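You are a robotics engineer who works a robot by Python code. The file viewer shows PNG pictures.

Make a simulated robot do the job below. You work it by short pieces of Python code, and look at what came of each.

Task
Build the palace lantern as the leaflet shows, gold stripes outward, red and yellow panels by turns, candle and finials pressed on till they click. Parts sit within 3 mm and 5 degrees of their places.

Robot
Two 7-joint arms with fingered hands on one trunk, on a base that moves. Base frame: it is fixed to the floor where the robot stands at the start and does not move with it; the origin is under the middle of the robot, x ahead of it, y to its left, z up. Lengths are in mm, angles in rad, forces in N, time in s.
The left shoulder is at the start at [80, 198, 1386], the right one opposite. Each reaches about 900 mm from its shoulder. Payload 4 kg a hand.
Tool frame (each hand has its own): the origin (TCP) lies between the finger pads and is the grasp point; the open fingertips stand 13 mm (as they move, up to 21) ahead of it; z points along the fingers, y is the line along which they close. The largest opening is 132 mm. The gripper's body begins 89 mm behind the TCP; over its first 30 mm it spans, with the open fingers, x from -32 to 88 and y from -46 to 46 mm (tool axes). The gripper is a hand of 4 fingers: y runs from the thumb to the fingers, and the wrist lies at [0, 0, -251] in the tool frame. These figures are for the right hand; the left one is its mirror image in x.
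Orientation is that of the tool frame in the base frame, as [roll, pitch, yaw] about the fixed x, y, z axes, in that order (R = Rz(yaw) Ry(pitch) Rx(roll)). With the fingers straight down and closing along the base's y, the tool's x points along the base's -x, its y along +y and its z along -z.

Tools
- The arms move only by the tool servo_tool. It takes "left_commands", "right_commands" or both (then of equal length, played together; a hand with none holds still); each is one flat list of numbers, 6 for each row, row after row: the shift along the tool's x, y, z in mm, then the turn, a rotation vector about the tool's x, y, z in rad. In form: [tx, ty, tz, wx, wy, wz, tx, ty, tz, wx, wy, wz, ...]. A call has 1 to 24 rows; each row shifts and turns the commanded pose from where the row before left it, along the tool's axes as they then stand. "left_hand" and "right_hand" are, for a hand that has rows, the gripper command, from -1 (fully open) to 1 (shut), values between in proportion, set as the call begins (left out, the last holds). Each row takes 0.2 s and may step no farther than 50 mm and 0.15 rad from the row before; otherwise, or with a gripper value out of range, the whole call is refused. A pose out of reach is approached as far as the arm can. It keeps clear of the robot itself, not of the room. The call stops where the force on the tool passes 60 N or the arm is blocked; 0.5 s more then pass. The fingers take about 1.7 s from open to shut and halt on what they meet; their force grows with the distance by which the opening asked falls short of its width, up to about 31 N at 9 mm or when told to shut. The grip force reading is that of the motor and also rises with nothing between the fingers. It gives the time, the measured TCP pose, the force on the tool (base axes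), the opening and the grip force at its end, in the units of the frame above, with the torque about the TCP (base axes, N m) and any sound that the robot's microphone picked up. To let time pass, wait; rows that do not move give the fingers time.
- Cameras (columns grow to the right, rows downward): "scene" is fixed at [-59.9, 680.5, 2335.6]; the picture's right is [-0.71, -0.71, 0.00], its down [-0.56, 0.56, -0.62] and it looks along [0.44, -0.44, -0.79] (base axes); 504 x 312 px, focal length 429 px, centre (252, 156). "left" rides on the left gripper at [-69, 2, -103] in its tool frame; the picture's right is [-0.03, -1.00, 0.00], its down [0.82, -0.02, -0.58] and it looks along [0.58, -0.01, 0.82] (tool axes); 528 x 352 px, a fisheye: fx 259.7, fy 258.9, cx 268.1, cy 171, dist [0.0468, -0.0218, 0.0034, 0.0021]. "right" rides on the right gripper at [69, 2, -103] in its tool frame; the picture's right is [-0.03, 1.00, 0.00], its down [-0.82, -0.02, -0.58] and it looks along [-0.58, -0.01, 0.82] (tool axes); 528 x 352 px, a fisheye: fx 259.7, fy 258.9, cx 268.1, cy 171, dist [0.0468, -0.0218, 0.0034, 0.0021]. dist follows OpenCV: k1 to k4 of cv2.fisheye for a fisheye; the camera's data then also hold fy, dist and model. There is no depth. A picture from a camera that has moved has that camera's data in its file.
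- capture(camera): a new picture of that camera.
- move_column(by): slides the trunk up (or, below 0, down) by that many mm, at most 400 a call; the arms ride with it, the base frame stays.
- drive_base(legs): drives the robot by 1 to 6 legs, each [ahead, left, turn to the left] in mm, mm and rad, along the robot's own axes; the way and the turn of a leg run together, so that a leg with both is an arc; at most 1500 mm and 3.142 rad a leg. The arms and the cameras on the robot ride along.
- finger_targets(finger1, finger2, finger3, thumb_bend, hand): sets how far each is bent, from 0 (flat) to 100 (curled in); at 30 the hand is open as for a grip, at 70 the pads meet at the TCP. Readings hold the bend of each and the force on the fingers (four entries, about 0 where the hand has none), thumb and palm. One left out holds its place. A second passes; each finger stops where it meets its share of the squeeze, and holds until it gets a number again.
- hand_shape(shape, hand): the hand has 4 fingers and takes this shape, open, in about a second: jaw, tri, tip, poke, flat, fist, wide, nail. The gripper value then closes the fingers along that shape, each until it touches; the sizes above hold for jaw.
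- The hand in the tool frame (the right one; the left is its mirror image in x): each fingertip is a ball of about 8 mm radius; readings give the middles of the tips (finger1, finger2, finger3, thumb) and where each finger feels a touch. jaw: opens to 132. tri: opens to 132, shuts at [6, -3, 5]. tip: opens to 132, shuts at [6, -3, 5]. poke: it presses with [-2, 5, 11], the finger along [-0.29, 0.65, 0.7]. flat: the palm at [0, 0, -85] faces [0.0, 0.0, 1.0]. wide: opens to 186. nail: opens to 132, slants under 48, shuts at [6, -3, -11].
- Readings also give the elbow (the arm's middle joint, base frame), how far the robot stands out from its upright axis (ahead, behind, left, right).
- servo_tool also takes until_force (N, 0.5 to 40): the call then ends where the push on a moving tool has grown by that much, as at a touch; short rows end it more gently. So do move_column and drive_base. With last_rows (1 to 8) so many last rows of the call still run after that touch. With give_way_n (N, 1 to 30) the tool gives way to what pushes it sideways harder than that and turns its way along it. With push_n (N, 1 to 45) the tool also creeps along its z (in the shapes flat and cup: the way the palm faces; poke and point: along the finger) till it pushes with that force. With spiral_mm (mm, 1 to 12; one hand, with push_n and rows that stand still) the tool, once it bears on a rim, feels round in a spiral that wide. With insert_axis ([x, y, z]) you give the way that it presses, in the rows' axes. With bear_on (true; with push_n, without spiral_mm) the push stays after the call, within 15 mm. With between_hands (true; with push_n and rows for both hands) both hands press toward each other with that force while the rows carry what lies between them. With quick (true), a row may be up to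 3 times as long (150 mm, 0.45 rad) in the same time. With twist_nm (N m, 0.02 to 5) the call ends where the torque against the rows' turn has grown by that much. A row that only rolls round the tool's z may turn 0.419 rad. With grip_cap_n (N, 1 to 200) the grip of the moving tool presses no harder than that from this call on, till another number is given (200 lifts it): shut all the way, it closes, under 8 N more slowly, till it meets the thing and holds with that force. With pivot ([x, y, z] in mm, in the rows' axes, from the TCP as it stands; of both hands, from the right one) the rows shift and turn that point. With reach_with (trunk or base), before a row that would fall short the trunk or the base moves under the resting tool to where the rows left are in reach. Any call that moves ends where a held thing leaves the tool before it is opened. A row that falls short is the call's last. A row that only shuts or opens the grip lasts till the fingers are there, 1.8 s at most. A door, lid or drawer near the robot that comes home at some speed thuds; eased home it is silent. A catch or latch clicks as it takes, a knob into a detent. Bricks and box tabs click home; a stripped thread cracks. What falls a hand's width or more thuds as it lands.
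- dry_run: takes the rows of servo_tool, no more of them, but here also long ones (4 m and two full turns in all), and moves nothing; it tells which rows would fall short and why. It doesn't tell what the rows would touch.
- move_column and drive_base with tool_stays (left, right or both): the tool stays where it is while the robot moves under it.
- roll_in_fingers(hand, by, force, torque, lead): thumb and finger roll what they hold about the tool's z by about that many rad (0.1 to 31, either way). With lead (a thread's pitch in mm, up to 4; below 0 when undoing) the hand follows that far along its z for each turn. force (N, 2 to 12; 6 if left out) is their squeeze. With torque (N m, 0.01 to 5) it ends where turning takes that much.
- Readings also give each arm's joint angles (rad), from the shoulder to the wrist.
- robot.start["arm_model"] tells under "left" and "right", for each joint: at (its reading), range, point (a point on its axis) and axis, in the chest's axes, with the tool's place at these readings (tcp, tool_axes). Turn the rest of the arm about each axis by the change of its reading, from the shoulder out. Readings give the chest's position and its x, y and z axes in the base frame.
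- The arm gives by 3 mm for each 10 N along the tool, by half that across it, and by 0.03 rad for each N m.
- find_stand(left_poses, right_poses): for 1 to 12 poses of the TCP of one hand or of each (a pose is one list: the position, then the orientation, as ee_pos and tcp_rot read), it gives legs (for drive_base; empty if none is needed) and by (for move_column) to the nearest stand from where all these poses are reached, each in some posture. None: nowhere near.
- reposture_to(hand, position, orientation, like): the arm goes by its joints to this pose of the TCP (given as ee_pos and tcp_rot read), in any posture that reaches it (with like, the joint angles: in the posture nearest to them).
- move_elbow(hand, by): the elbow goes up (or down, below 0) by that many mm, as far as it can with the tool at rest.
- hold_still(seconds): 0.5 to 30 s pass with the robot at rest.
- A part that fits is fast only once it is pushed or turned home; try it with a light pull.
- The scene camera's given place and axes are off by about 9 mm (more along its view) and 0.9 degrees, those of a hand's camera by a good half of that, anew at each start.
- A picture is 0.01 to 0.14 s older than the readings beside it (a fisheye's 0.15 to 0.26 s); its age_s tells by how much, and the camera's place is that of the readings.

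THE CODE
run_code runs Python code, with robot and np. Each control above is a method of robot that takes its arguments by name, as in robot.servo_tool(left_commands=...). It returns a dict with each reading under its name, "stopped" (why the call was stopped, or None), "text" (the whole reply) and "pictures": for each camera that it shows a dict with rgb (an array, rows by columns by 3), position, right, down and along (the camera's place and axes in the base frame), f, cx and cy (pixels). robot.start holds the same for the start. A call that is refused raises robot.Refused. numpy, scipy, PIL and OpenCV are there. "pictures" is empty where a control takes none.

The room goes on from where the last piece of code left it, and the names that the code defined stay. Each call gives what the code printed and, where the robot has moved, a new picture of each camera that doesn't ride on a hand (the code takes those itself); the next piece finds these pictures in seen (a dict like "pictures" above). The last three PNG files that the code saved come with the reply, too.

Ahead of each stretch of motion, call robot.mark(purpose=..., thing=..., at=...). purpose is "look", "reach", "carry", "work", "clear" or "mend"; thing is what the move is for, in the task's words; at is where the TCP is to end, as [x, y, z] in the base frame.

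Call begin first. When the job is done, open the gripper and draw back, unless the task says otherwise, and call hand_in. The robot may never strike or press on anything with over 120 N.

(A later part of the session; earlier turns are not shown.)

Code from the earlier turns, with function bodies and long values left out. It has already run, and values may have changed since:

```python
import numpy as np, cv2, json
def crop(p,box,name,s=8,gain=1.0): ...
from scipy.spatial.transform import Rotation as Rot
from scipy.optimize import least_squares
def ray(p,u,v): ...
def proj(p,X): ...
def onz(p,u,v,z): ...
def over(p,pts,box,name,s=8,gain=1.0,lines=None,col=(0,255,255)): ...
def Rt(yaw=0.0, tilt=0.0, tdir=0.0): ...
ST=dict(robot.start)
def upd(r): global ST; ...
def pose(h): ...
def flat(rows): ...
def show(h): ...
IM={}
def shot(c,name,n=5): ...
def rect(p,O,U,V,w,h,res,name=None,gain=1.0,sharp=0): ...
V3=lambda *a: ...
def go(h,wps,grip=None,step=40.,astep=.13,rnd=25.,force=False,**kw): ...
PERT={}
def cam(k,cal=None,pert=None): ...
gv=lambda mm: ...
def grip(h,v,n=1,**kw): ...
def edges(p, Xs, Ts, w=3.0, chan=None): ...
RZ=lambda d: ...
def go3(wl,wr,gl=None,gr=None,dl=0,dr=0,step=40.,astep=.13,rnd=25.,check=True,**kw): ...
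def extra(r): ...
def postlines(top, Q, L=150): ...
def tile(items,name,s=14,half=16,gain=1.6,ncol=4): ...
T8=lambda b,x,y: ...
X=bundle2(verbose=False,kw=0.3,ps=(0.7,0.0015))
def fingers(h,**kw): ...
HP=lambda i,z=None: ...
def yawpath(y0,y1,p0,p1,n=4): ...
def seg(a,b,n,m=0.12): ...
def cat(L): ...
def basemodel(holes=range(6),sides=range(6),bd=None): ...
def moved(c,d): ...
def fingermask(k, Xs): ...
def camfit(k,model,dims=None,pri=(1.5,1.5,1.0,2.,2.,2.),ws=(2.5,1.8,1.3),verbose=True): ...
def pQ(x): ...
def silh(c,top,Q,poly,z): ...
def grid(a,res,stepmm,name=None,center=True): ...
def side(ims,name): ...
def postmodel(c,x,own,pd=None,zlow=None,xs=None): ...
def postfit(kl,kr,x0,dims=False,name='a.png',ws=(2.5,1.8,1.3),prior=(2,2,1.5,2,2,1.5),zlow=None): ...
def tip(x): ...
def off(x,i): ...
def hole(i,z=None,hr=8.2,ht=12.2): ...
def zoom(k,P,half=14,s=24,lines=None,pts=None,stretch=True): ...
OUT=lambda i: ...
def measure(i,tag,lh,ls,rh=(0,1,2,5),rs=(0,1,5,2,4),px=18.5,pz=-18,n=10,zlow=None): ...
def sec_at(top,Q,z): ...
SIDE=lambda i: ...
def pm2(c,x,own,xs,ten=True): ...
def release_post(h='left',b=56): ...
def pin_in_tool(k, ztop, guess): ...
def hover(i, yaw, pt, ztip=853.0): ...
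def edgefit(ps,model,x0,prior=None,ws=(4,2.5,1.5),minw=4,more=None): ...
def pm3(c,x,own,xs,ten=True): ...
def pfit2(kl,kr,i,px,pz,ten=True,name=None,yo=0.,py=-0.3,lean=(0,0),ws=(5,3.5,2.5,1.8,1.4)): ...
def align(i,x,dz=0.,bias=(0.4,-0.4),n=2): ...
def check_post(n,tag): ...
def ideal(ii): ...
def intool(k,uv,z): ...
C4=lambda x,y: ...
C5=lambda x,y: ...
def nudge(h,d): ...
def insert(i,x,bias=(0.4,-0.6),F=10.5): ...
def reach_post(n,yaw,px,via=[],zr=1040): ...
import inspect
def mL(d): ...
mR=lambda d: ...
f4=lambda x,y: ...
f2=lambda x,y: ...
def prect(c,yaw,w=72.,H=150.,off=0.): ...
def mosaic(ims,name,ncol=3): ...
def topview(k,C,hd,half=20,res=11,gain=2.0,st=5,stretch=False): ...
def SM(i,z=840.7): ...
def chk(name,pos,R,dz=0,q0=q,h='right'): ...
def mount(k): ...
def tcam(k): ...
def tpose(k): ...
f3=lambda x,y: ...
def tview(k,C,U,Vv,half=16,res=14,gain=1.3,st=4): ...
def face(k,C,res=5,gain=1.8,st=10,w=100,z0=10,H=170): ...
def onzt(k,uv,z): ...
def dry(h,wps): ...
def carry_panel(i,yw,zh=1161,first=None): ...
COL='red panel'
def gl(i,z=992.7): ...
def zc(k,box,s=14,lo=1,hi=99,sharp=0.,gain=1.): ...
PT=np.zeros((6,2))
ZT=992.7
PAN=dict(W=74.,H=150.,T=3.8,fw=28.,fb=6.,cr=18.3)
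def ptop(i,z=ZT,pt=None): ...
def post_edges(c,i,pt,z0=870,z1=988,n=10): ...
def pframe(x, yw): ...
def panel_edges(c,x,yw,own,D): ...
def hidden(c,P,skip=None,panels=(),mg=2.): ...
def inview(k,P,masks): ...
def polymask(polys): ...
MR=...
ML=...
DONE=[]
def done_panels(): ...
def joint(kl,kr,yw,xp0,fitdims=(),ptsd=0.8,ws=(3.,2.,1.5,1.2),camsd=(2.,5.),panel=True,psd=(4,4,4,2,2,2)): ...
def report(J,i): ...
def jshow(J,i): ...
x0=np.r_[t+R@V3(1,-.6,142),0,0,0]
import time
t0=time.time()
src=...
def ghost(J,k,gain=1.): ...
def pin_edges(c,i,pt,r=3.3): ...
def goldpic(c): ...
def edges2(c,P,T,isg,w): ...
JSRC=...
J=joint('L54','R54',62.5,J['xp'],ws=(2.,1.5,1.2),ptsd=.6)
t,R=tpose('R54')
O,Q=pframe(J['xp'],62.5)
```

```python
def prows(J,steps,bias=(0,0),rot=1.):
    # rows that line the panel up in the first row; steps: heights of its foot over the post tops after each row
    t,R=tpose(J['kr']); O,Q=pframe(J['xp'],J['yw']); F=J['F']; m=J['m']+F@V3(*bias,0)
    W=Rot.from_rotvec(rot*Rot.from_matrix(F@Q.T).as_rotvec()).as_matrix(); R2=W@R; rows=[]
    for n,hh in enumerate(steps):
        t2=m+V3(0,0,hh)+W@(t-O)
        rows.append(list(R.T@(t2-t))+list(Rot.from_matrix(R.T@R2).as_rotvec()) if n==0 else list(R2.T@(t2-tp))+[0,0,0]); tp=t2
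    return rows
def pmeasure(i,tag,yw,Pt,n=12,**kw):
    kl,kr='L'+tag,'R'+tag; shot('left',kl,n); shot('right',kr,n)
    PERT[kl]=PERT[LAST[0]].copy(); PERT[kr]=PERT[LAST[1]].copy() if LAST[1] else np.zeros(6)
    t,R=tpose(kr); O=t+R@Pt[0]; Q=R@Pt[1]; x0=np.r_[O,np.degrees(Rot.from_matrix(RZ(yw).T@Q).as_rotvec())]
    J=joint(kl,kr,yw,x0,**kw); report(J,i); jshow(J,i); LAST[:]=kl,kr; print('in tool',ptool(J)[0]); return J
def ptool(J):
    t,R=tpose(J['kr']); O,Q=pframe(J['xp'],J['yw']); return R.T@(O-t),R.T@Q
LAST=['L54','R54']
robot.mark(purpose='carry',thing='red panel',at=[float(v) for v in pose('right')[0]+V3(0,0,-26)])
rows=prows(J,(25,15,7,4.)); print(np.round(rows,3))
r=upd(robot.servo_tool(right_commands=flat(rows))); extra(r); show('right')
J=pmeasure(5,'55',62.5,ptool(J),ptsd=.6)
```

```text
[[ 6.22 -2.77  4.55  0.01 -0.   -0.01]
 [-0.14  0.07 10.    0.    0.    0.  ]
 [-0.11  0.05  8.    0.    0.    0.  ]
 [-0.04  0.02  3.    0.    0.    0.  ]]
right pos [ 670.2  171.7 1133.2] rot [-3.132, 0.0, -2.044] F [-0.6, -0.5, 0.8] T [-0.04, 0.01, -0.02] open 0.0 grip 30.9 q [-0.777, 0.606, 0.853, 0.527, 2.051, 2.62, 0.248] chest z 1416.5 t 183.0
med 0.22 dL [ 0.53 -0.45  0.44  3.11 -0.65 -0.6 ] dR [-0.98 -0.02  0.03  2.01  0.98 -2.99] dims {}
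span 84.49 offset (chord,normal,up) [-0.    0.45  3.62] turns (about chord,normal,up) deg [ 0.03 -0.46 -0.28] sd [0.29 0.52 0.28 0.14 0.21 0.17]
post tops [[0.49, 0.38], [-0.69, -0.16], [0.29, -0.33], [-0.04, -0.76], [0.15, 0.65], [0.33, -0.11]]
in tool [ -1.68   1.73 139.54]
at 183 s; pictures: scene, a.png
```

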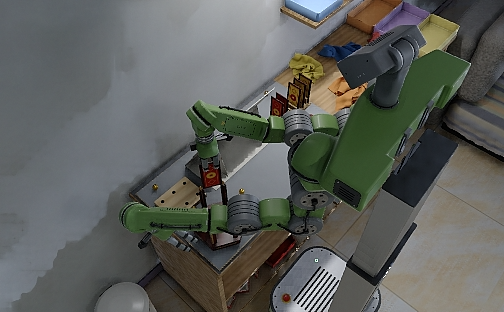

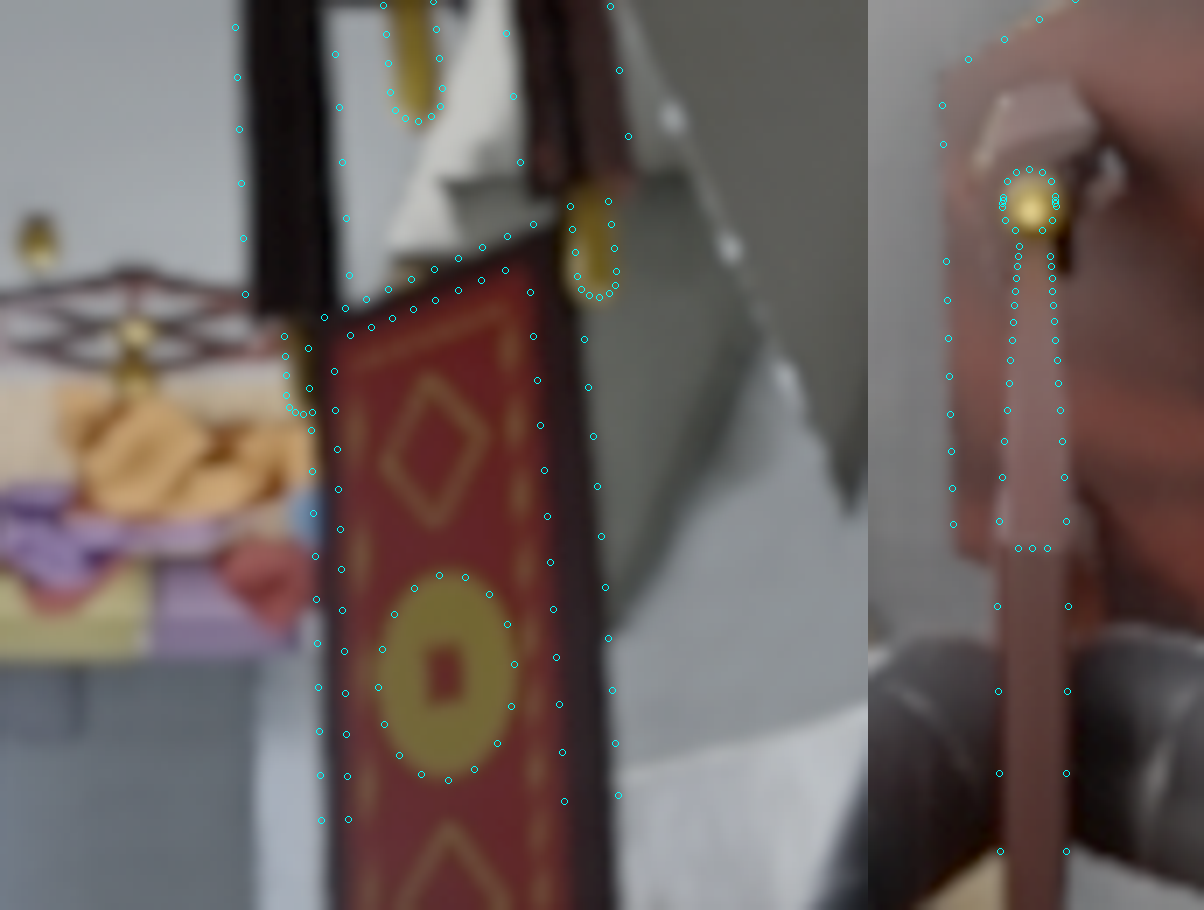

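```python
def pstart(J,F=2.5,bias=(0,0),rot=.6,depth=14):
    h0=(J['xp'][2]-J['m'][2]); hs=[h0-.3]+list(np.arange(h0-1.3,-3.1,-1.2))+list(np.linspace(-5,-depth,4))
    rows=prows(J,hs,bias,rot); z0=pose('right')[0][2]
    r=upd(robot.servo_tool(right_commands=flat(rows),until_force=F)); extra(r); show('right'); print('foot now at',round(h0+pose('right')[0][2]-z0,1),r['stopped']); return r
robot.mark(purpose='work',thing='red panel',at=[float(v) for v in SM(5,980)])
r=pstart(J)
shot('left','L56',6); shot('right','R56',6)
side([zc('L56',(260,180,370,300),8,gain=1.3),zc('R56',(248,15,296,135),8)],'a.png')
```

```text
right pos [ 669.7  172.7 1116.5] rot [-3.131, -0.004, -2.035] F [0.3, 0.4, -0.2] T [0.02, 0.01, 0.01] open 0.0 grip 30.8 q [-0.778, 0.599, 0.799, 0.569, 2.086, 2.576, 0.274] chest z 1416.5 t 185.3
foot now at -13.1 None
at 185 s; pictures: scene, a.png
```

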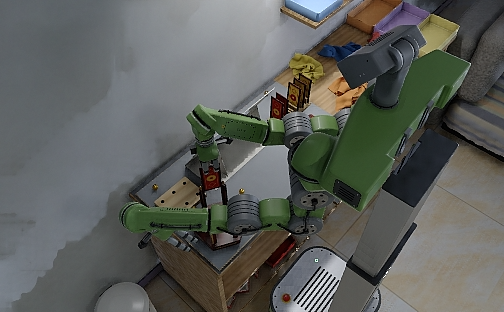

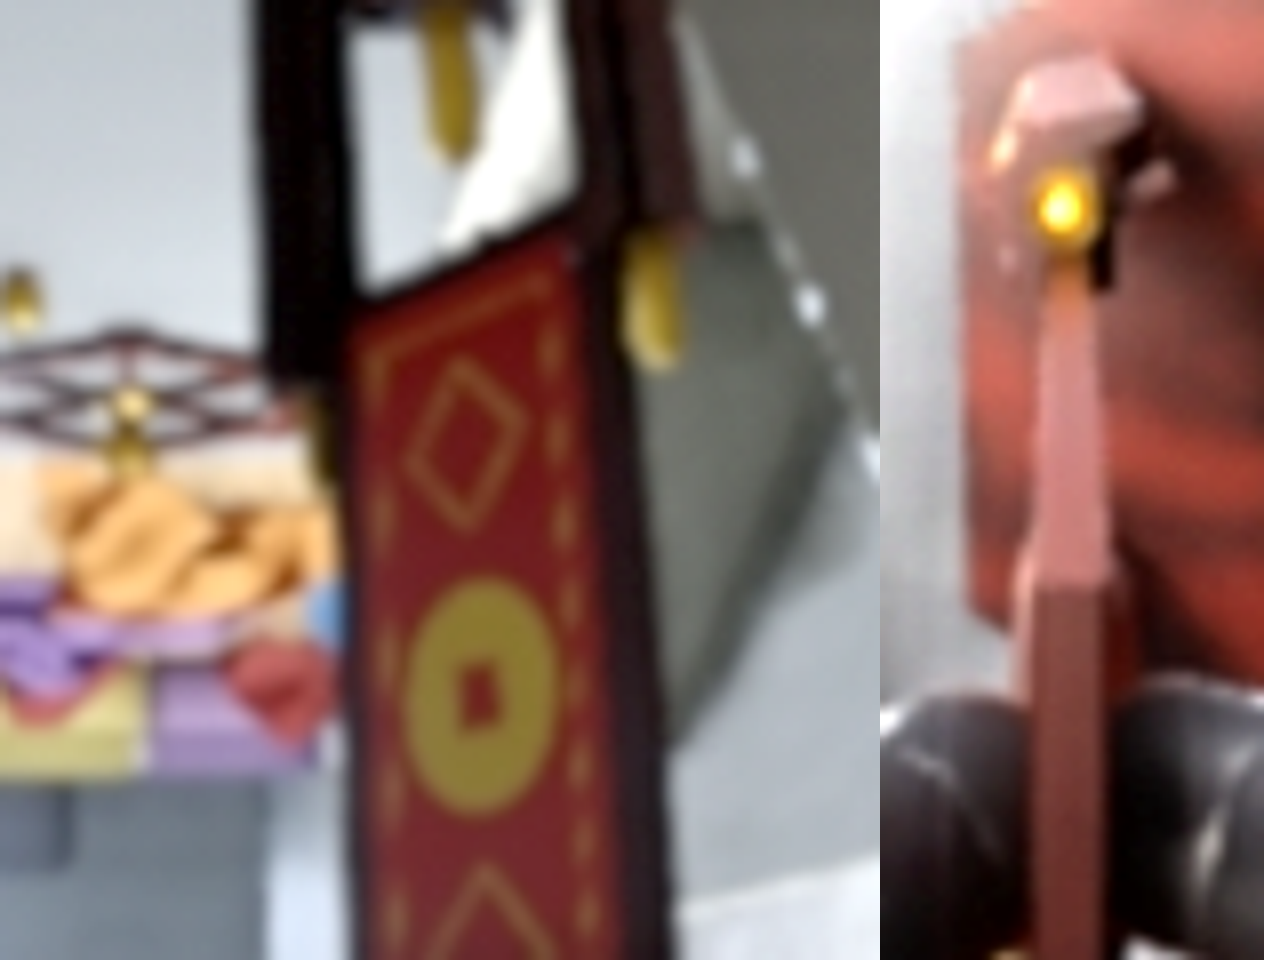

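```python
def pslide(left,F=4.,gw=2.):
    t,R=pose('right'); V=lambda d:list(R.T@V3(0,0,-d))+[0,0,0]
    rows=[V((left-6)/10)]*10+[V(2.)]*5; z0=t[2]
    r=upd(robot.servo_tool(right_commands=flat(rows),until_force=F,give_way_n=gw)); extra(r); show('right'); print('to go',round(left+pose('right')[0][2]-z0,1),r['stopped'],pose('right')[0]-t); return r
r=pslide(152-13.1)
shot('left','L57',6); shot('right','R57',6)
crop(IM['L57'],(170,30,390,270),'a.png',4,1.5); crop(IM['R57'],(150,0,390,240),'b.png',4,1.5)
```

```text
STOPPED: stopped in row 14 (right hand): the force on the tool changed by as much as was asked; the commanded pose now lies on the row's line, as far along as the tool got
{'stopped in row 14 (right hand)': "the force on the tool changed by as much as was asked; the commanded pose now lies on the row's line, as far along as the tool got"} []
right pos [669.4 174.9 979.5] rot [-3.134, -0.006, -2.036] F [0.7, -0.6, 0.7] T [-0.04, 0.02, 0.0] open 0.0 grip 30.7 q [-0.778, 0.606, 0.408, 0.717, 2.384, 2.152, 0.578] chest z 1416.4 t 191.8
to go 1.9 stopped in row 14 (right hand): the force on the tool changed by as much as was asked; the commanded pose now lies on the row's line, as far along as the tool got [  -0.3    2.2 -137. ]
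at 192 s; pictures: scene, a.png, b.png
```

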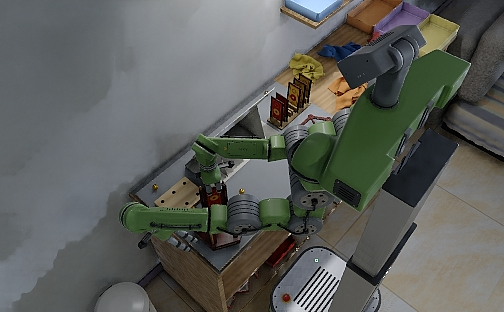

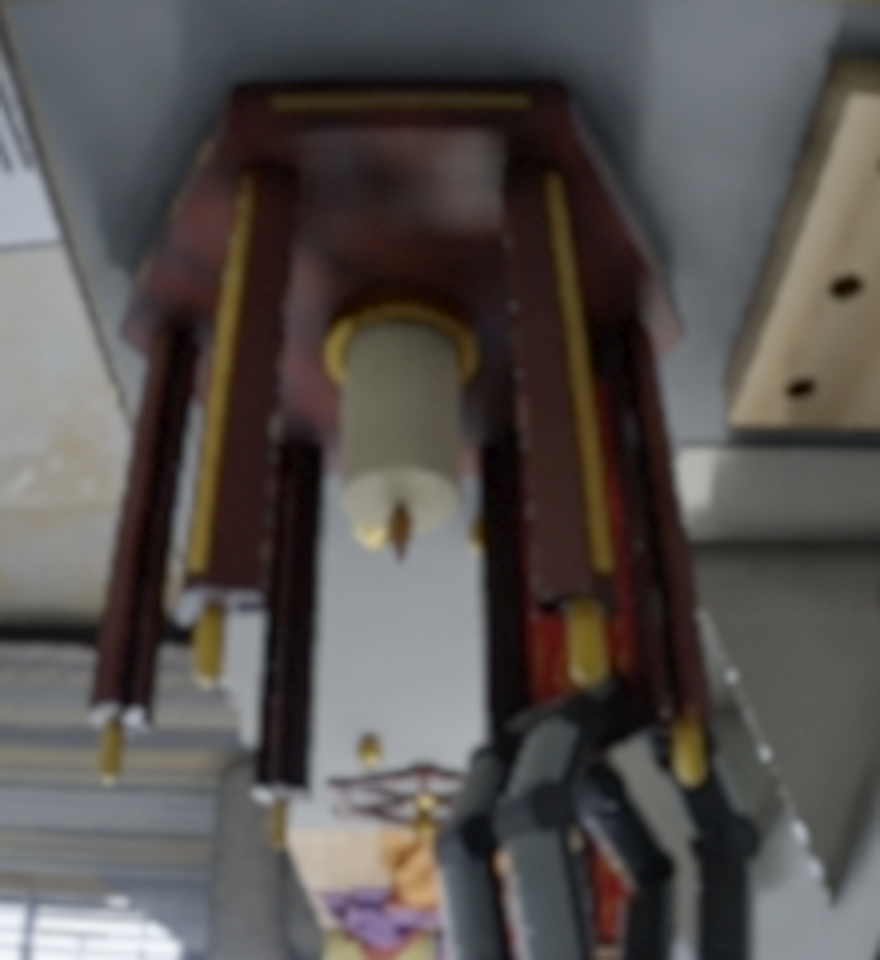

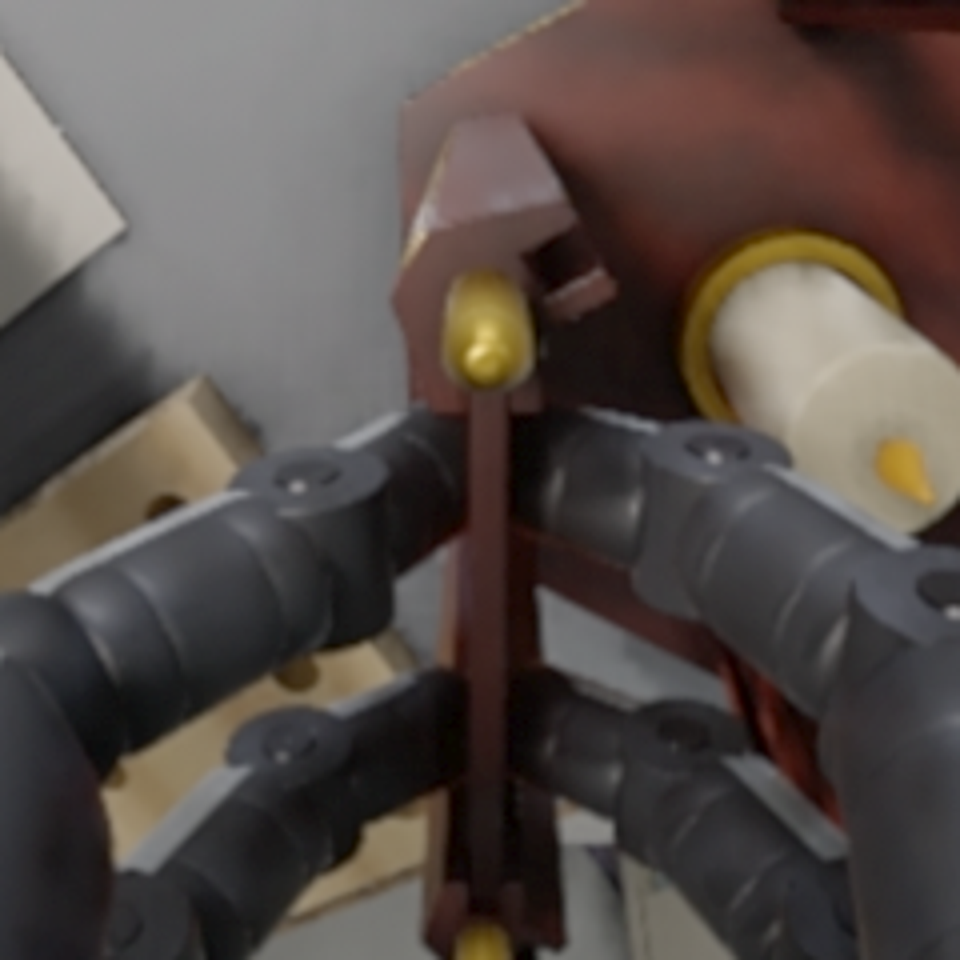

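```python
for k in('R51','R53'):
    c=cam(k); t,R=tpose(k); print(k,t)
    over(c,None,(300,10,528,300),'a.png' if k=='R51' else 'b.png',4,1.5,[[X['cardTR'],V3(954,-302,810),V3(760,-312,812)]])
print(onz(cam('R51'),*f3(797,32),812))
f5=lambda x,y:(150+x/4-.5,20+y/4-.5)
print('p1 near top',onz(cam('R53'),*f5(945,280),970.8+1.5),onz(cam('R52'),*f5(905,283),970.8+1.5),'p2',onz(cam('R52'),*f5(487,275),970.8+1.5))
```

```text
R51 [ 818.05 -420.39 1005.69]
R53 [ 817.88 -421.07  963.79]
[ 764.65 -313.24  812.  ]
p1 near top [ 777.77 -375.7   972.3 ] [ 779.47 -379.52  972.3 ] p2 [ 781.53 -422.42  972.3 ]
at 192 s; pictures: a.png, b.png
```

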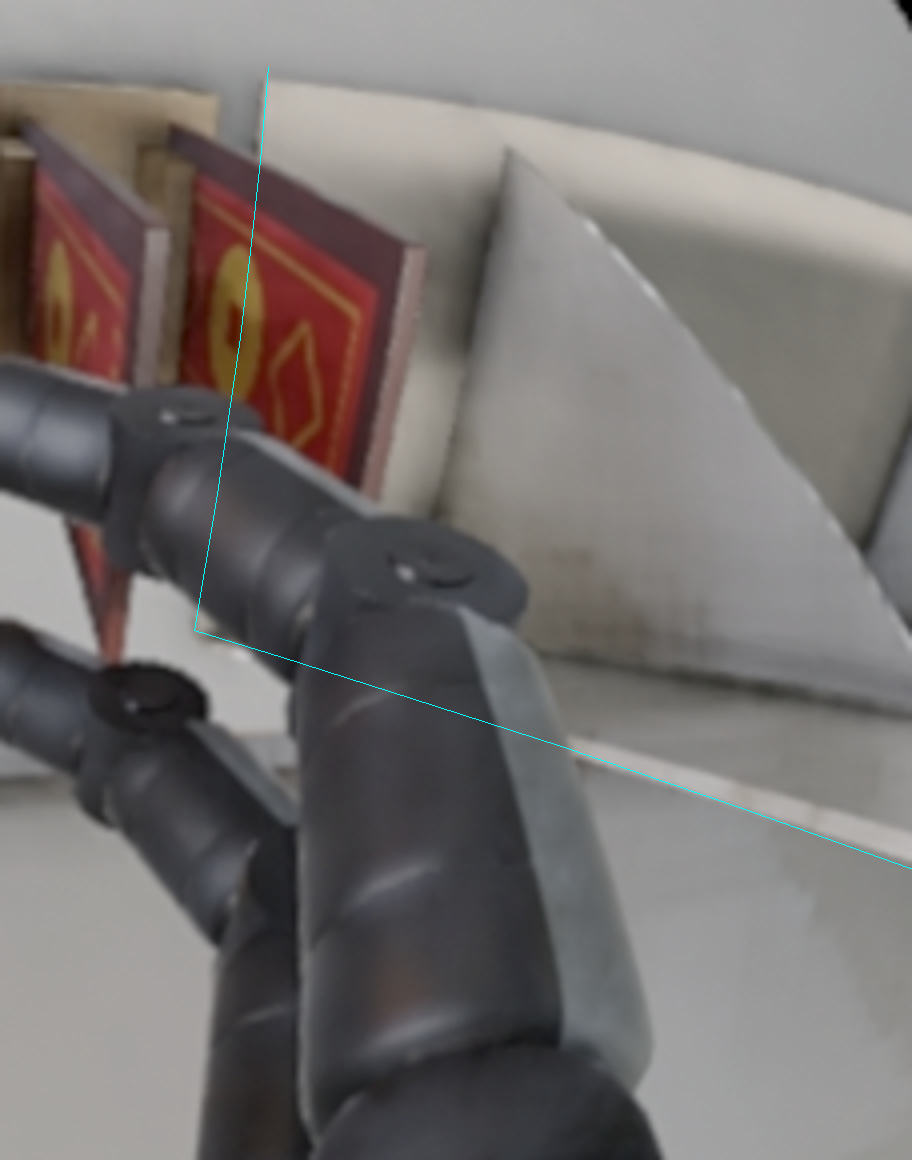

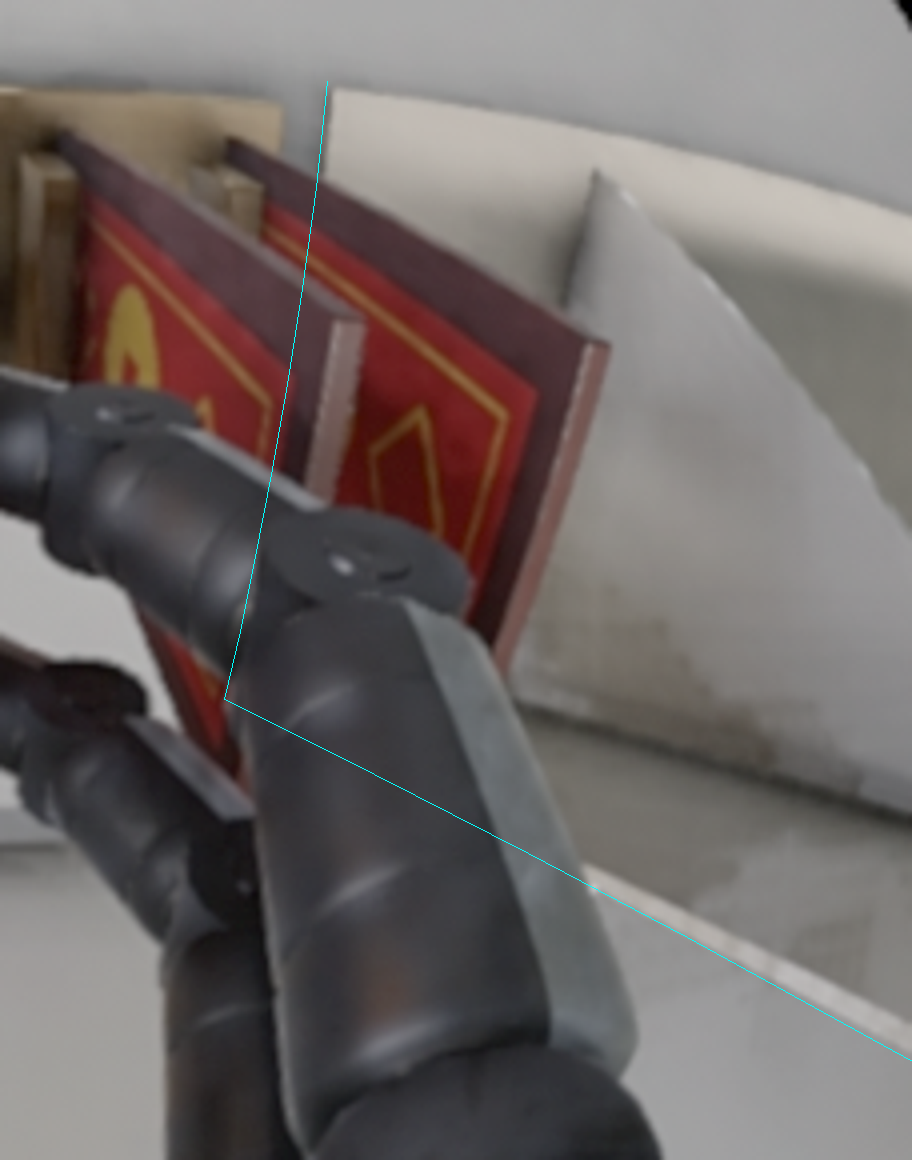

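```python
def onxt(k,uv,x):
    o,d=ray(tcam(k),*uv); return o+d*(x-o[0])/d[0]
f6=lambda x,y:(300+x/4-.5,10+y/4-.5)
for x in(26,28):
    print('knuckle edge',onxt('R51',f6(527,590),x),onxt('R53',f6(472,575),x),'hub',onxt('R51',f6(430,570),x),onxt('R53',f6(370,558),x))
    print('distal edge',onxt('R51',f6(262,420),x),onxt('R53',f6(200,420),x),'hub',onxt('R51',f6(185,413),x),onxt('R53',f6(120,412),x))
```

```text
knuckle edge [ 26.    53.41 -41.36] [ 26.    49.05 -39.03] hub [ 26.    45.28 -38.26] [ 26.    40.39 -36.36]
distal edge [26.   40.12 -7.82] [26.   33.09 -8.2 ] hub [26.   31.95 -6.37] [26.   24.89 -6.34]
knuckle edge [ 28.    50.85 -44.48] [ 28.    46.7  -42.26] hub [ 28.    43.11 -41.52] [ 28.    38.46 -39.72]
distal edge [ 28.    38.2  -12.56] [ 28.    31.51 -12.92] hub [ 28.    30.42 -11.18] [ 28.    23.71 -11.15]
at 192 s; pictures: none, as the robot has not moved
```

```python
def prelease(i):
    robot.mark(purpose='clear',thing=COL,at=[float(v) for v in pose('right')[0]+V3(0,0,60)])
    r=grip('right',gv(13),n=1); assert max(ST['right_finger forces'])<0.6 and ST['right_opening']>9
    DONE.append(i)
def back_to(g,Rg,yw,thing,last=None):
    t,R=pose('right'); f=lambda a:Rt(2.7+(yw-2.7)*a)
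    robot.mark(purpose='reach',thing=thing,at=[float(v) for v in g])
    w=[(V3(t[0],t[1],1048),R),(V3(670,40,1052),f(.7)),(V3(690,-220,1040),f(.25)),(V3(720,g[1]-6,1022),Rg)]+(last or [])+[(g,Rg)]
    return go('right',w,step=46,astep=.13,rnd=22)
prelease(5)
back_to(V3(816.5,-376,1000),Rt(2.7),62.5,'red panel')
shot('left','L58',8); shot('right','R58',6)
crop(IM['L58'],(170,30,390,270),'a.png',4,1.5); crop(IM['R58'],(150,20,390,260),'b.png',4,1.5)
```

```text
{'left_mean force': [-0.04, 0.24, -0.06], 'right_mean force': [0.08, -0.01, 0.82]} []
right pos [669.  174.8 979.2] rot [-3.133, -0.006, -2.036] F [-0.5, -0.7, -1.6] T [0.03, 0.01, -0.02] open 14.0 grip 0.1 q [-0.778, 0.602, 0.41, 0.721, 2.384, 2.15, 0.578] chest z 1416.5 t 193.1
 tips [[18.7, 14.4, 6.1], [-18.6, 15.0, 5.3], [-17.9, -14.9, 4.3], [19.5, -14.4, 5.3]] [0.1, 0.1, 0.0, 0.1, 0.1, 0.0] {}
right pos [ 818.3 -375.7  999.9] rot [3.139, 0.006, -3.092] F [0.1, 0.8, -0.2] T [-0.01, 0.01, -0.05] open 13.7 grip 0.0 q [0.316, 0.419, 0.576, 0.86, 2.272, 2.347, 0.415] chest z 1416.4 t 197.7
 err [ 1.8  0.3 -0.1] [ 0.16 -0.34  0.14]
at 198 s; pictures: scene, a.png, b.png
```

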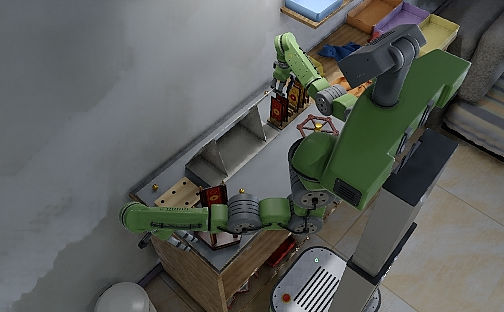

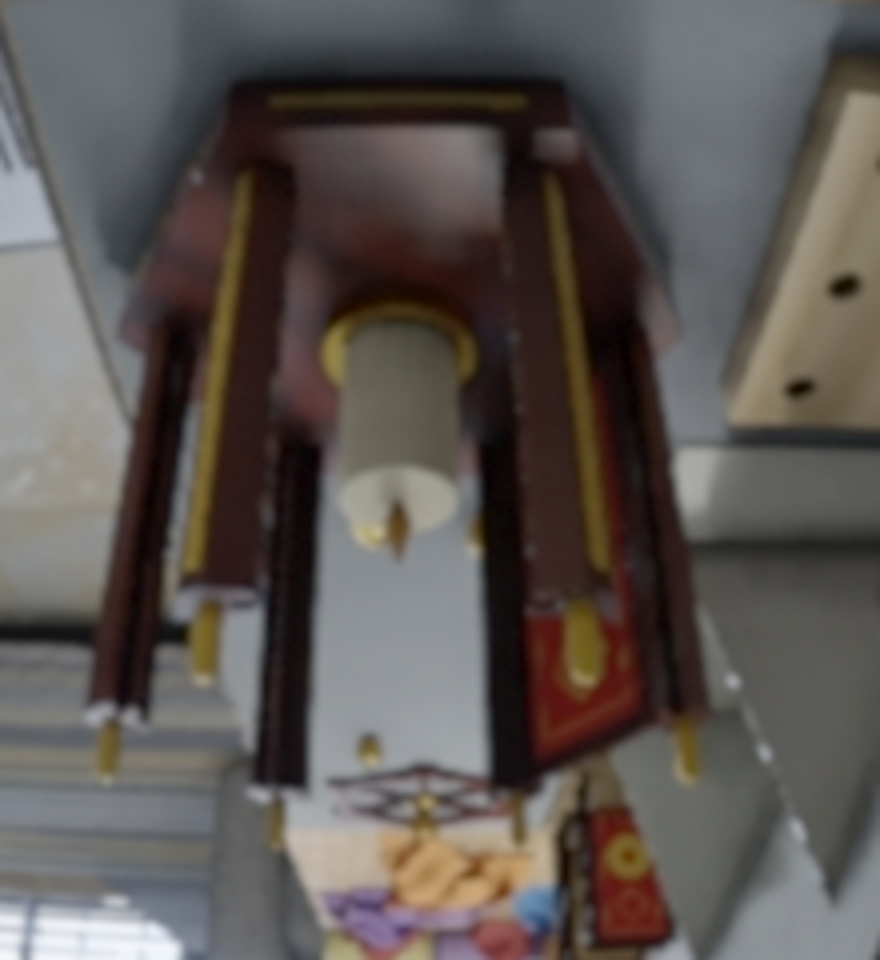

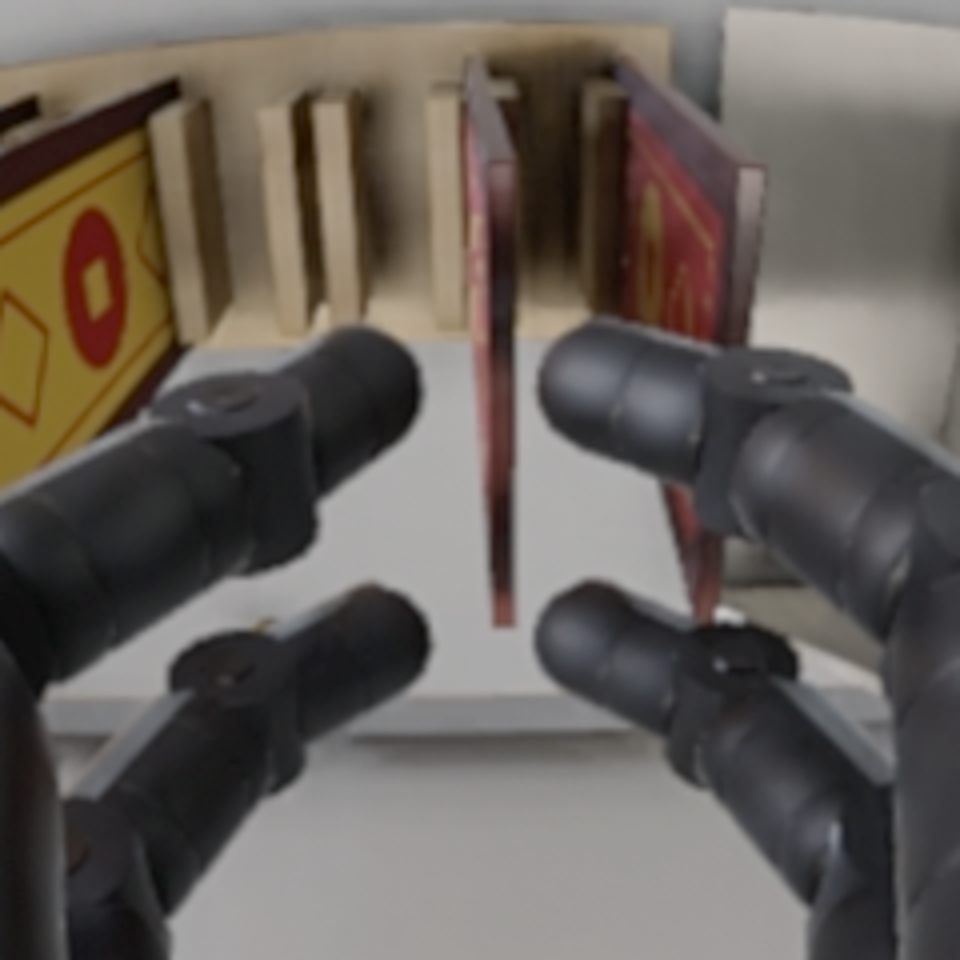

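```python
def ptop_tool(k,a,b,foot=None,f=None):
    f=f or f5; c=tcam(k); cz=c['position'][2]; A,B=onzt(k,f(*a),30),onzt(k,f(*b),30); z=cz+(30-cz)*72.5/np.linalg.norm(A-B); A,B=onzt(k,f(*a),z),onzt(k,f(*b),z)
    t,R=tpose(k); print('top middle',(A+B)/2,'yaw',round(np.degrees(np.arctan((A[1]-B[1])/(A[0]-B[0]))),2),'world',t+R@(A+B)/2)
    Fo=None
    if foot: Fo=onzt(k,f(*foot),z+149); print(' foot',Fo,'lean mm',A[1]-Fo[1])
    return (A+B)/2,A,B,Fo
M,A,B,Fo=ptop_tool('R58',(501,162),(504,627),(472,57))
M0,_,_,_=ptop_tool('R58',(752,166),(706,622),(620,60))
```

```text
top middle [ 5.21  2.84 26.64] yaw 0.26 world [ 812.67 -373.3   974.61]
 foot [ 40.84  -1.08 175.64] lean mm 4.079454782880103
top middle [ 5.01 35.25 27.18] yaw -0.09 world [ 811.3  -340.91  974.11]
 foot [ 39.9   37.22 176.18] lean mm -2.022564376083224
at 198 s; pictures: none, as the robot has not moved
```

```python
def pgrab(d):
    d=np.array(d,float)
    rows=[list(d*V3(.6,.6,.2))+[0,0,0],list(d*V3(.4,.4,.35))+[0,0,0],list(d*V3(0,0,.3))+[0,0,0],list(d*V3(0,0,.15))+[0,0,0]]
    r=upd(robot.servo_tool(right_commands=flat(rows))); extra(r); show('right'); print(ST['right_finger forces'])
    assert max(ST['right_finger forces'])<2.5 and abs(ST['right_force'][2])<3
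    return grip('right',1.0,n=1)
pgrab((4.6,-0.6,31.8))
shot('right','R59',5)
crop(IM['R59'],(150,20,390,260),'a.png',4,1.5)
```

```text
right pos [ 814.5 -379.   968. ] rot [3.139, 0.006, -3.092] F [-0.4, -0.2, 0.3] T [-0.01, 0.0, 0.04] open 13.7 grip 0.1 q [0.321, 0.407, 0.506, 0.885, 2.339, 2.246, 0.476] chest z 1416.4 t 199.5
[0.0, 0.1, 0.1, 0.0, 0.0, 0.0]
{'left_mean force': [-0.11, 0.18, -0.14], 'right_mean force': [0.16, -0.16, 0.17]} []
right pos [ 814.4 -379.   967.8] rot [3.139, 0.005, -3.092] F [-0.6, -0.2, 0.5] T [0.02, 0.05, -0.03] open 0.3 grip 31.0 q [0.321, 0.408, 0.506, 0.885, 2.34, 2.246, 0.476] chest z 1416.3 t 200.6
 tips [[17.5, 6.9, 4.9], [-18.1, 7.5, 4.2], [-18.2, -5.4, 4.5], [19.3, -5.8, 3.9]] [20.0, 19.2, 19.1, 0.0, 20.0, 0.1] {'right_touch': [[18.0, 3.1, 4.9], [-18.4, 3.2, 4.0], [-18.3, -0.8, 3.7], [18.9, -0.8, 5.0]]}
at 201 s; pictures: scene, a.png
```

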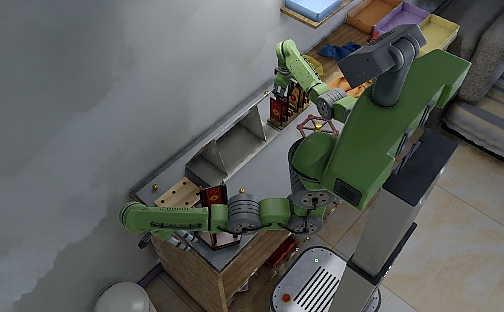

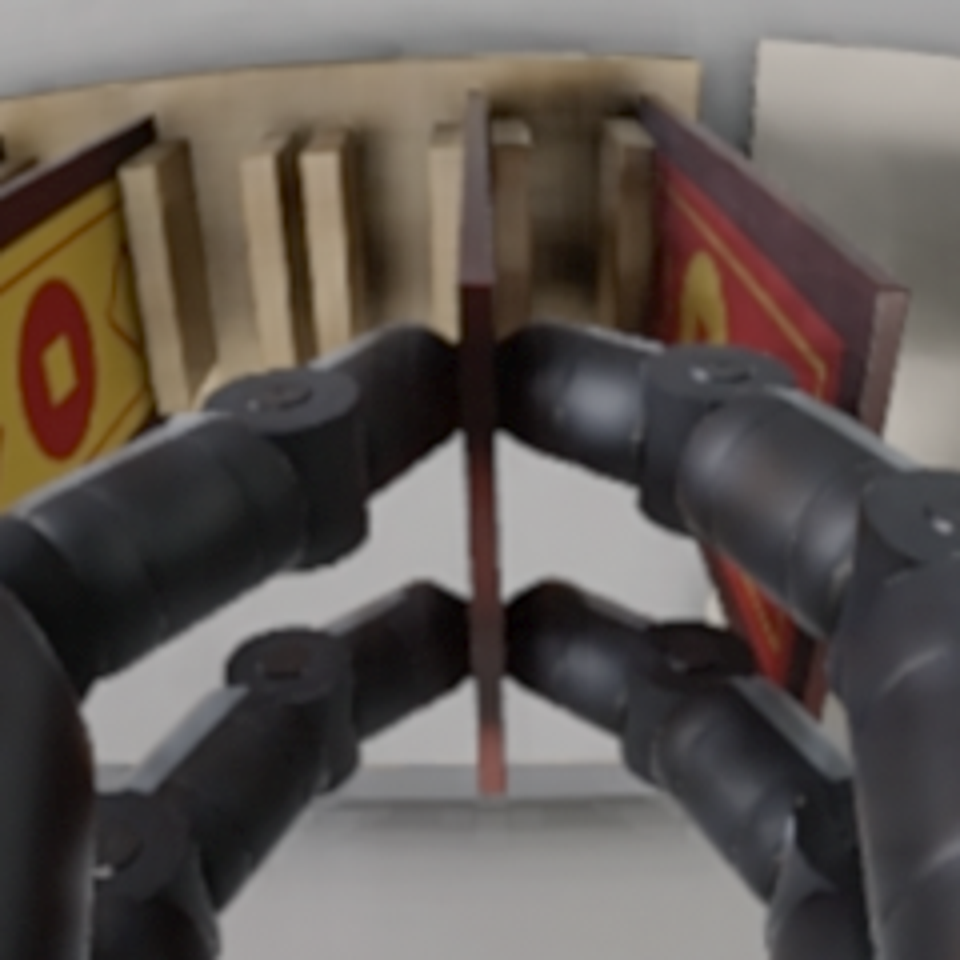

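```python
M,A,B,Fo=ptop_tool('R59',(478,285),(493,795),(477,92))
def carry_panel(i,yw,zb=144.):
    t,R=pose('right'); f=lambda a:Rt(2.7+(yw-2.7)*a); zh=1019+zb; m=SM(i,zh); e=V3(670,65,zh+7)
    robot.mark(purpose='carry',thing=COL,at=[float(v) for v in m])
    w=[(t+V3(0,0,50),R),(V3(715,t[1]-4,1040),R),(V3(690,-200,1050),f(.25)),(V3(682,-20,1097),f(.6)),(e,f(.82)),((e+2*SM(i,zh+7))/3,f(.97)),(m,Rt(yw))]
    return go('right',w,step=44,astep=.13,rnd=22)
Pt0=lambda M:(V3(M[0],M[1],M[2]+149.2),np.diag([-1,1,-1.]))
carry_panel(1,122.5,M[2]+149.2)
LAST[1]=None
J=pmeasure(1,'60',122.5,Pt0(M),ptsd=.6,ws=(4.,3.,2.,1.5,1.2),camsd=(3.,6.))
over(cam('L60'),J['pts'][0],(170,30,390,330),'b.png',3,1.5); over(cam('R60'),J['pts'][1],(100,0,430,240),'c.png',3,1.5)
```

```text
top middle [-1.47  0.17 -3.9 ] yaw -0.42 world [ 815.37 -376.69  973.66]
 foot [ 35.36   0.04 145.1 ] lean mm -0.13280005895382818
right pos [ 536.6  174.3 1166.2] rot [-3.14, 0.003, -1.004] F [0.2, 0.2, -0.2] T [-0.03, 0.02, 0.0] open 1.1 grip 30.2 q [-0.981, 0.216, 1.517, 0.293, 1.974, 2.721, -0.67] chest z 1417.9 t 205.5
 err [-4.31  4.79  1.9 ] [ 0.19  0.02 -0.03]
med 0.2 dL [-1.17 -0.34  0.01  1.09 -0.59  2.58] dR [ 0.14  0.11  1.93 -6.81 -0.18  1.63] dims {}
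span 84.58 offset (chord,normal,up) [ 7.84 -1.4  30.63] turns (about chord,normal,up) deg [-0.7  -0.01 -0.15] sd [0.31 0.5  0.29 0.15 0.16 0.19]
post tops [[0.11, -0.1], [-0.57, 0.2], [0.03, 0.08], [-0.23, 0.0], [0.15, -0.79], [0.35, -0.39]]
in tool [ -2.61  -1.61 144.74]
at 206 s; pictures: scene, a.png, b.png, c.png
```

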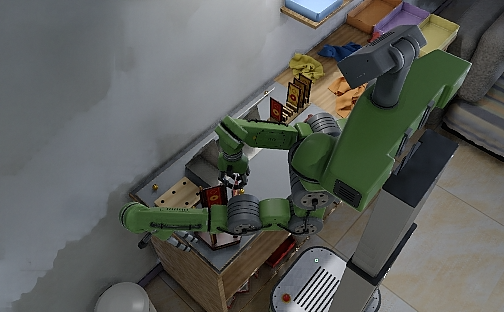

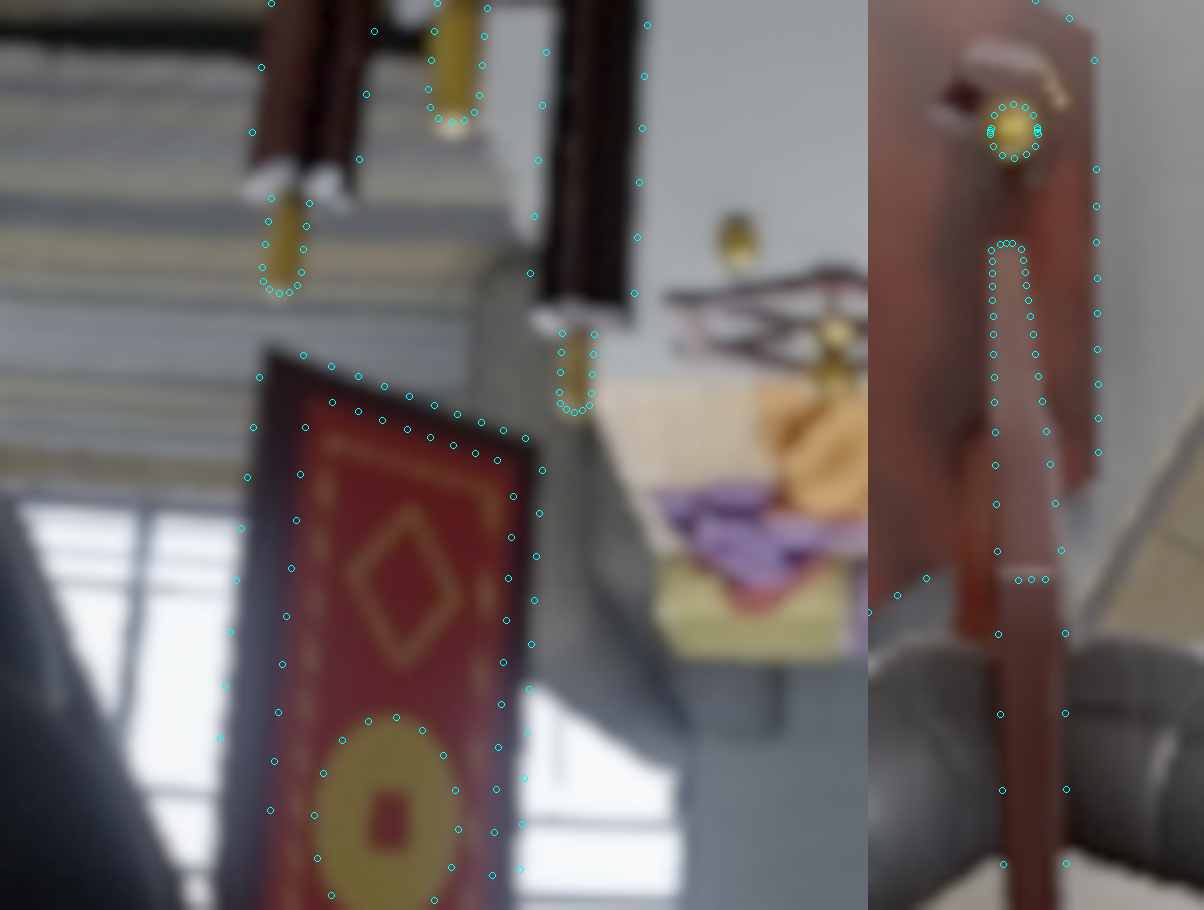

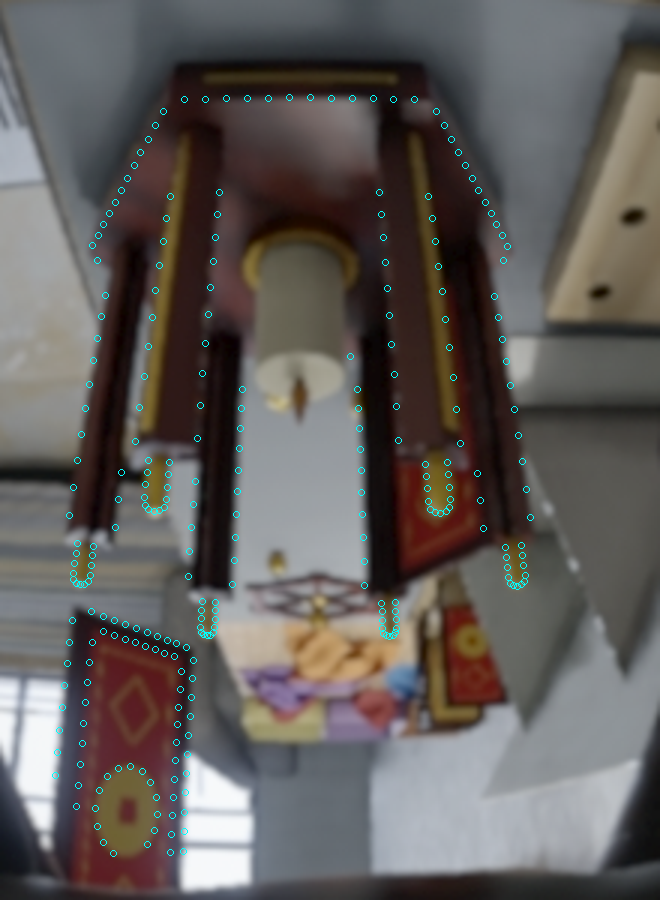

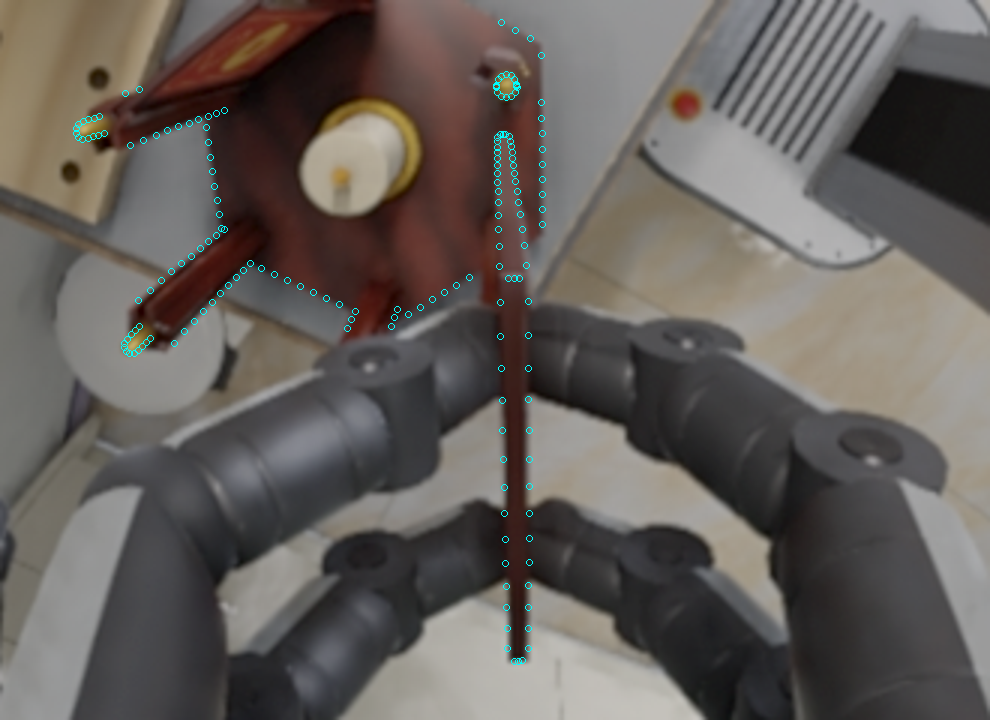

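```python
def plower(J,i,tag):
    robot.mark(purpose='carry',thing=COL,at=[float(v) for v in pose('right')[0]+V3(0,0,-26)])
    h0=J['xp'][2]-J['m'][2]
    rows=prows(J,(max(24.,h0-4),15,7,4.))
    r=upd(robot.servo_tool(right_commands=flat(rows))); extra(r); show('right')
    return pmeasure(i,tag,J['yw'],ptool(J),ptsd=.6)
J=plower(J,1,'61')
```

```text
right pos [ 543.4  165.7 1138.3] rot [3.131, -0.001, -1.006] F [-0.7, 0.2, 0.2] T [-0.02, -0.01, -0.05] open 1.2 grip 31.2 q [-0.958, 0.159, 1.471, 0.367, 2.019, 2.677, -0.651] chest z 1418.2 t 207.3
med 0.2 dL [-0.08 -0.2   0.05 -2.16  1.72  0.57] dR [ 0.04  0.9   1.16  1.55 -1.29  4.35] dims {}
span 84.21 offset (chord,normal,up) [-0.04  1.32  3.67] turns (about chord,normal,up) deg [ 0.2  -0.55 -0.01] sd [0.31 0.49 0.3  0.14 0.2  0.18]
post tops [[0.39, -0.61], [-0.45, 0.61], [0.33, 0.17], [-0.38, 0.21], [0.27, -0.78], [0.3, -0.16]]
in tool [ -4.45  -1.59 145.38]
at 207 s; pictures: scene, a.png
```

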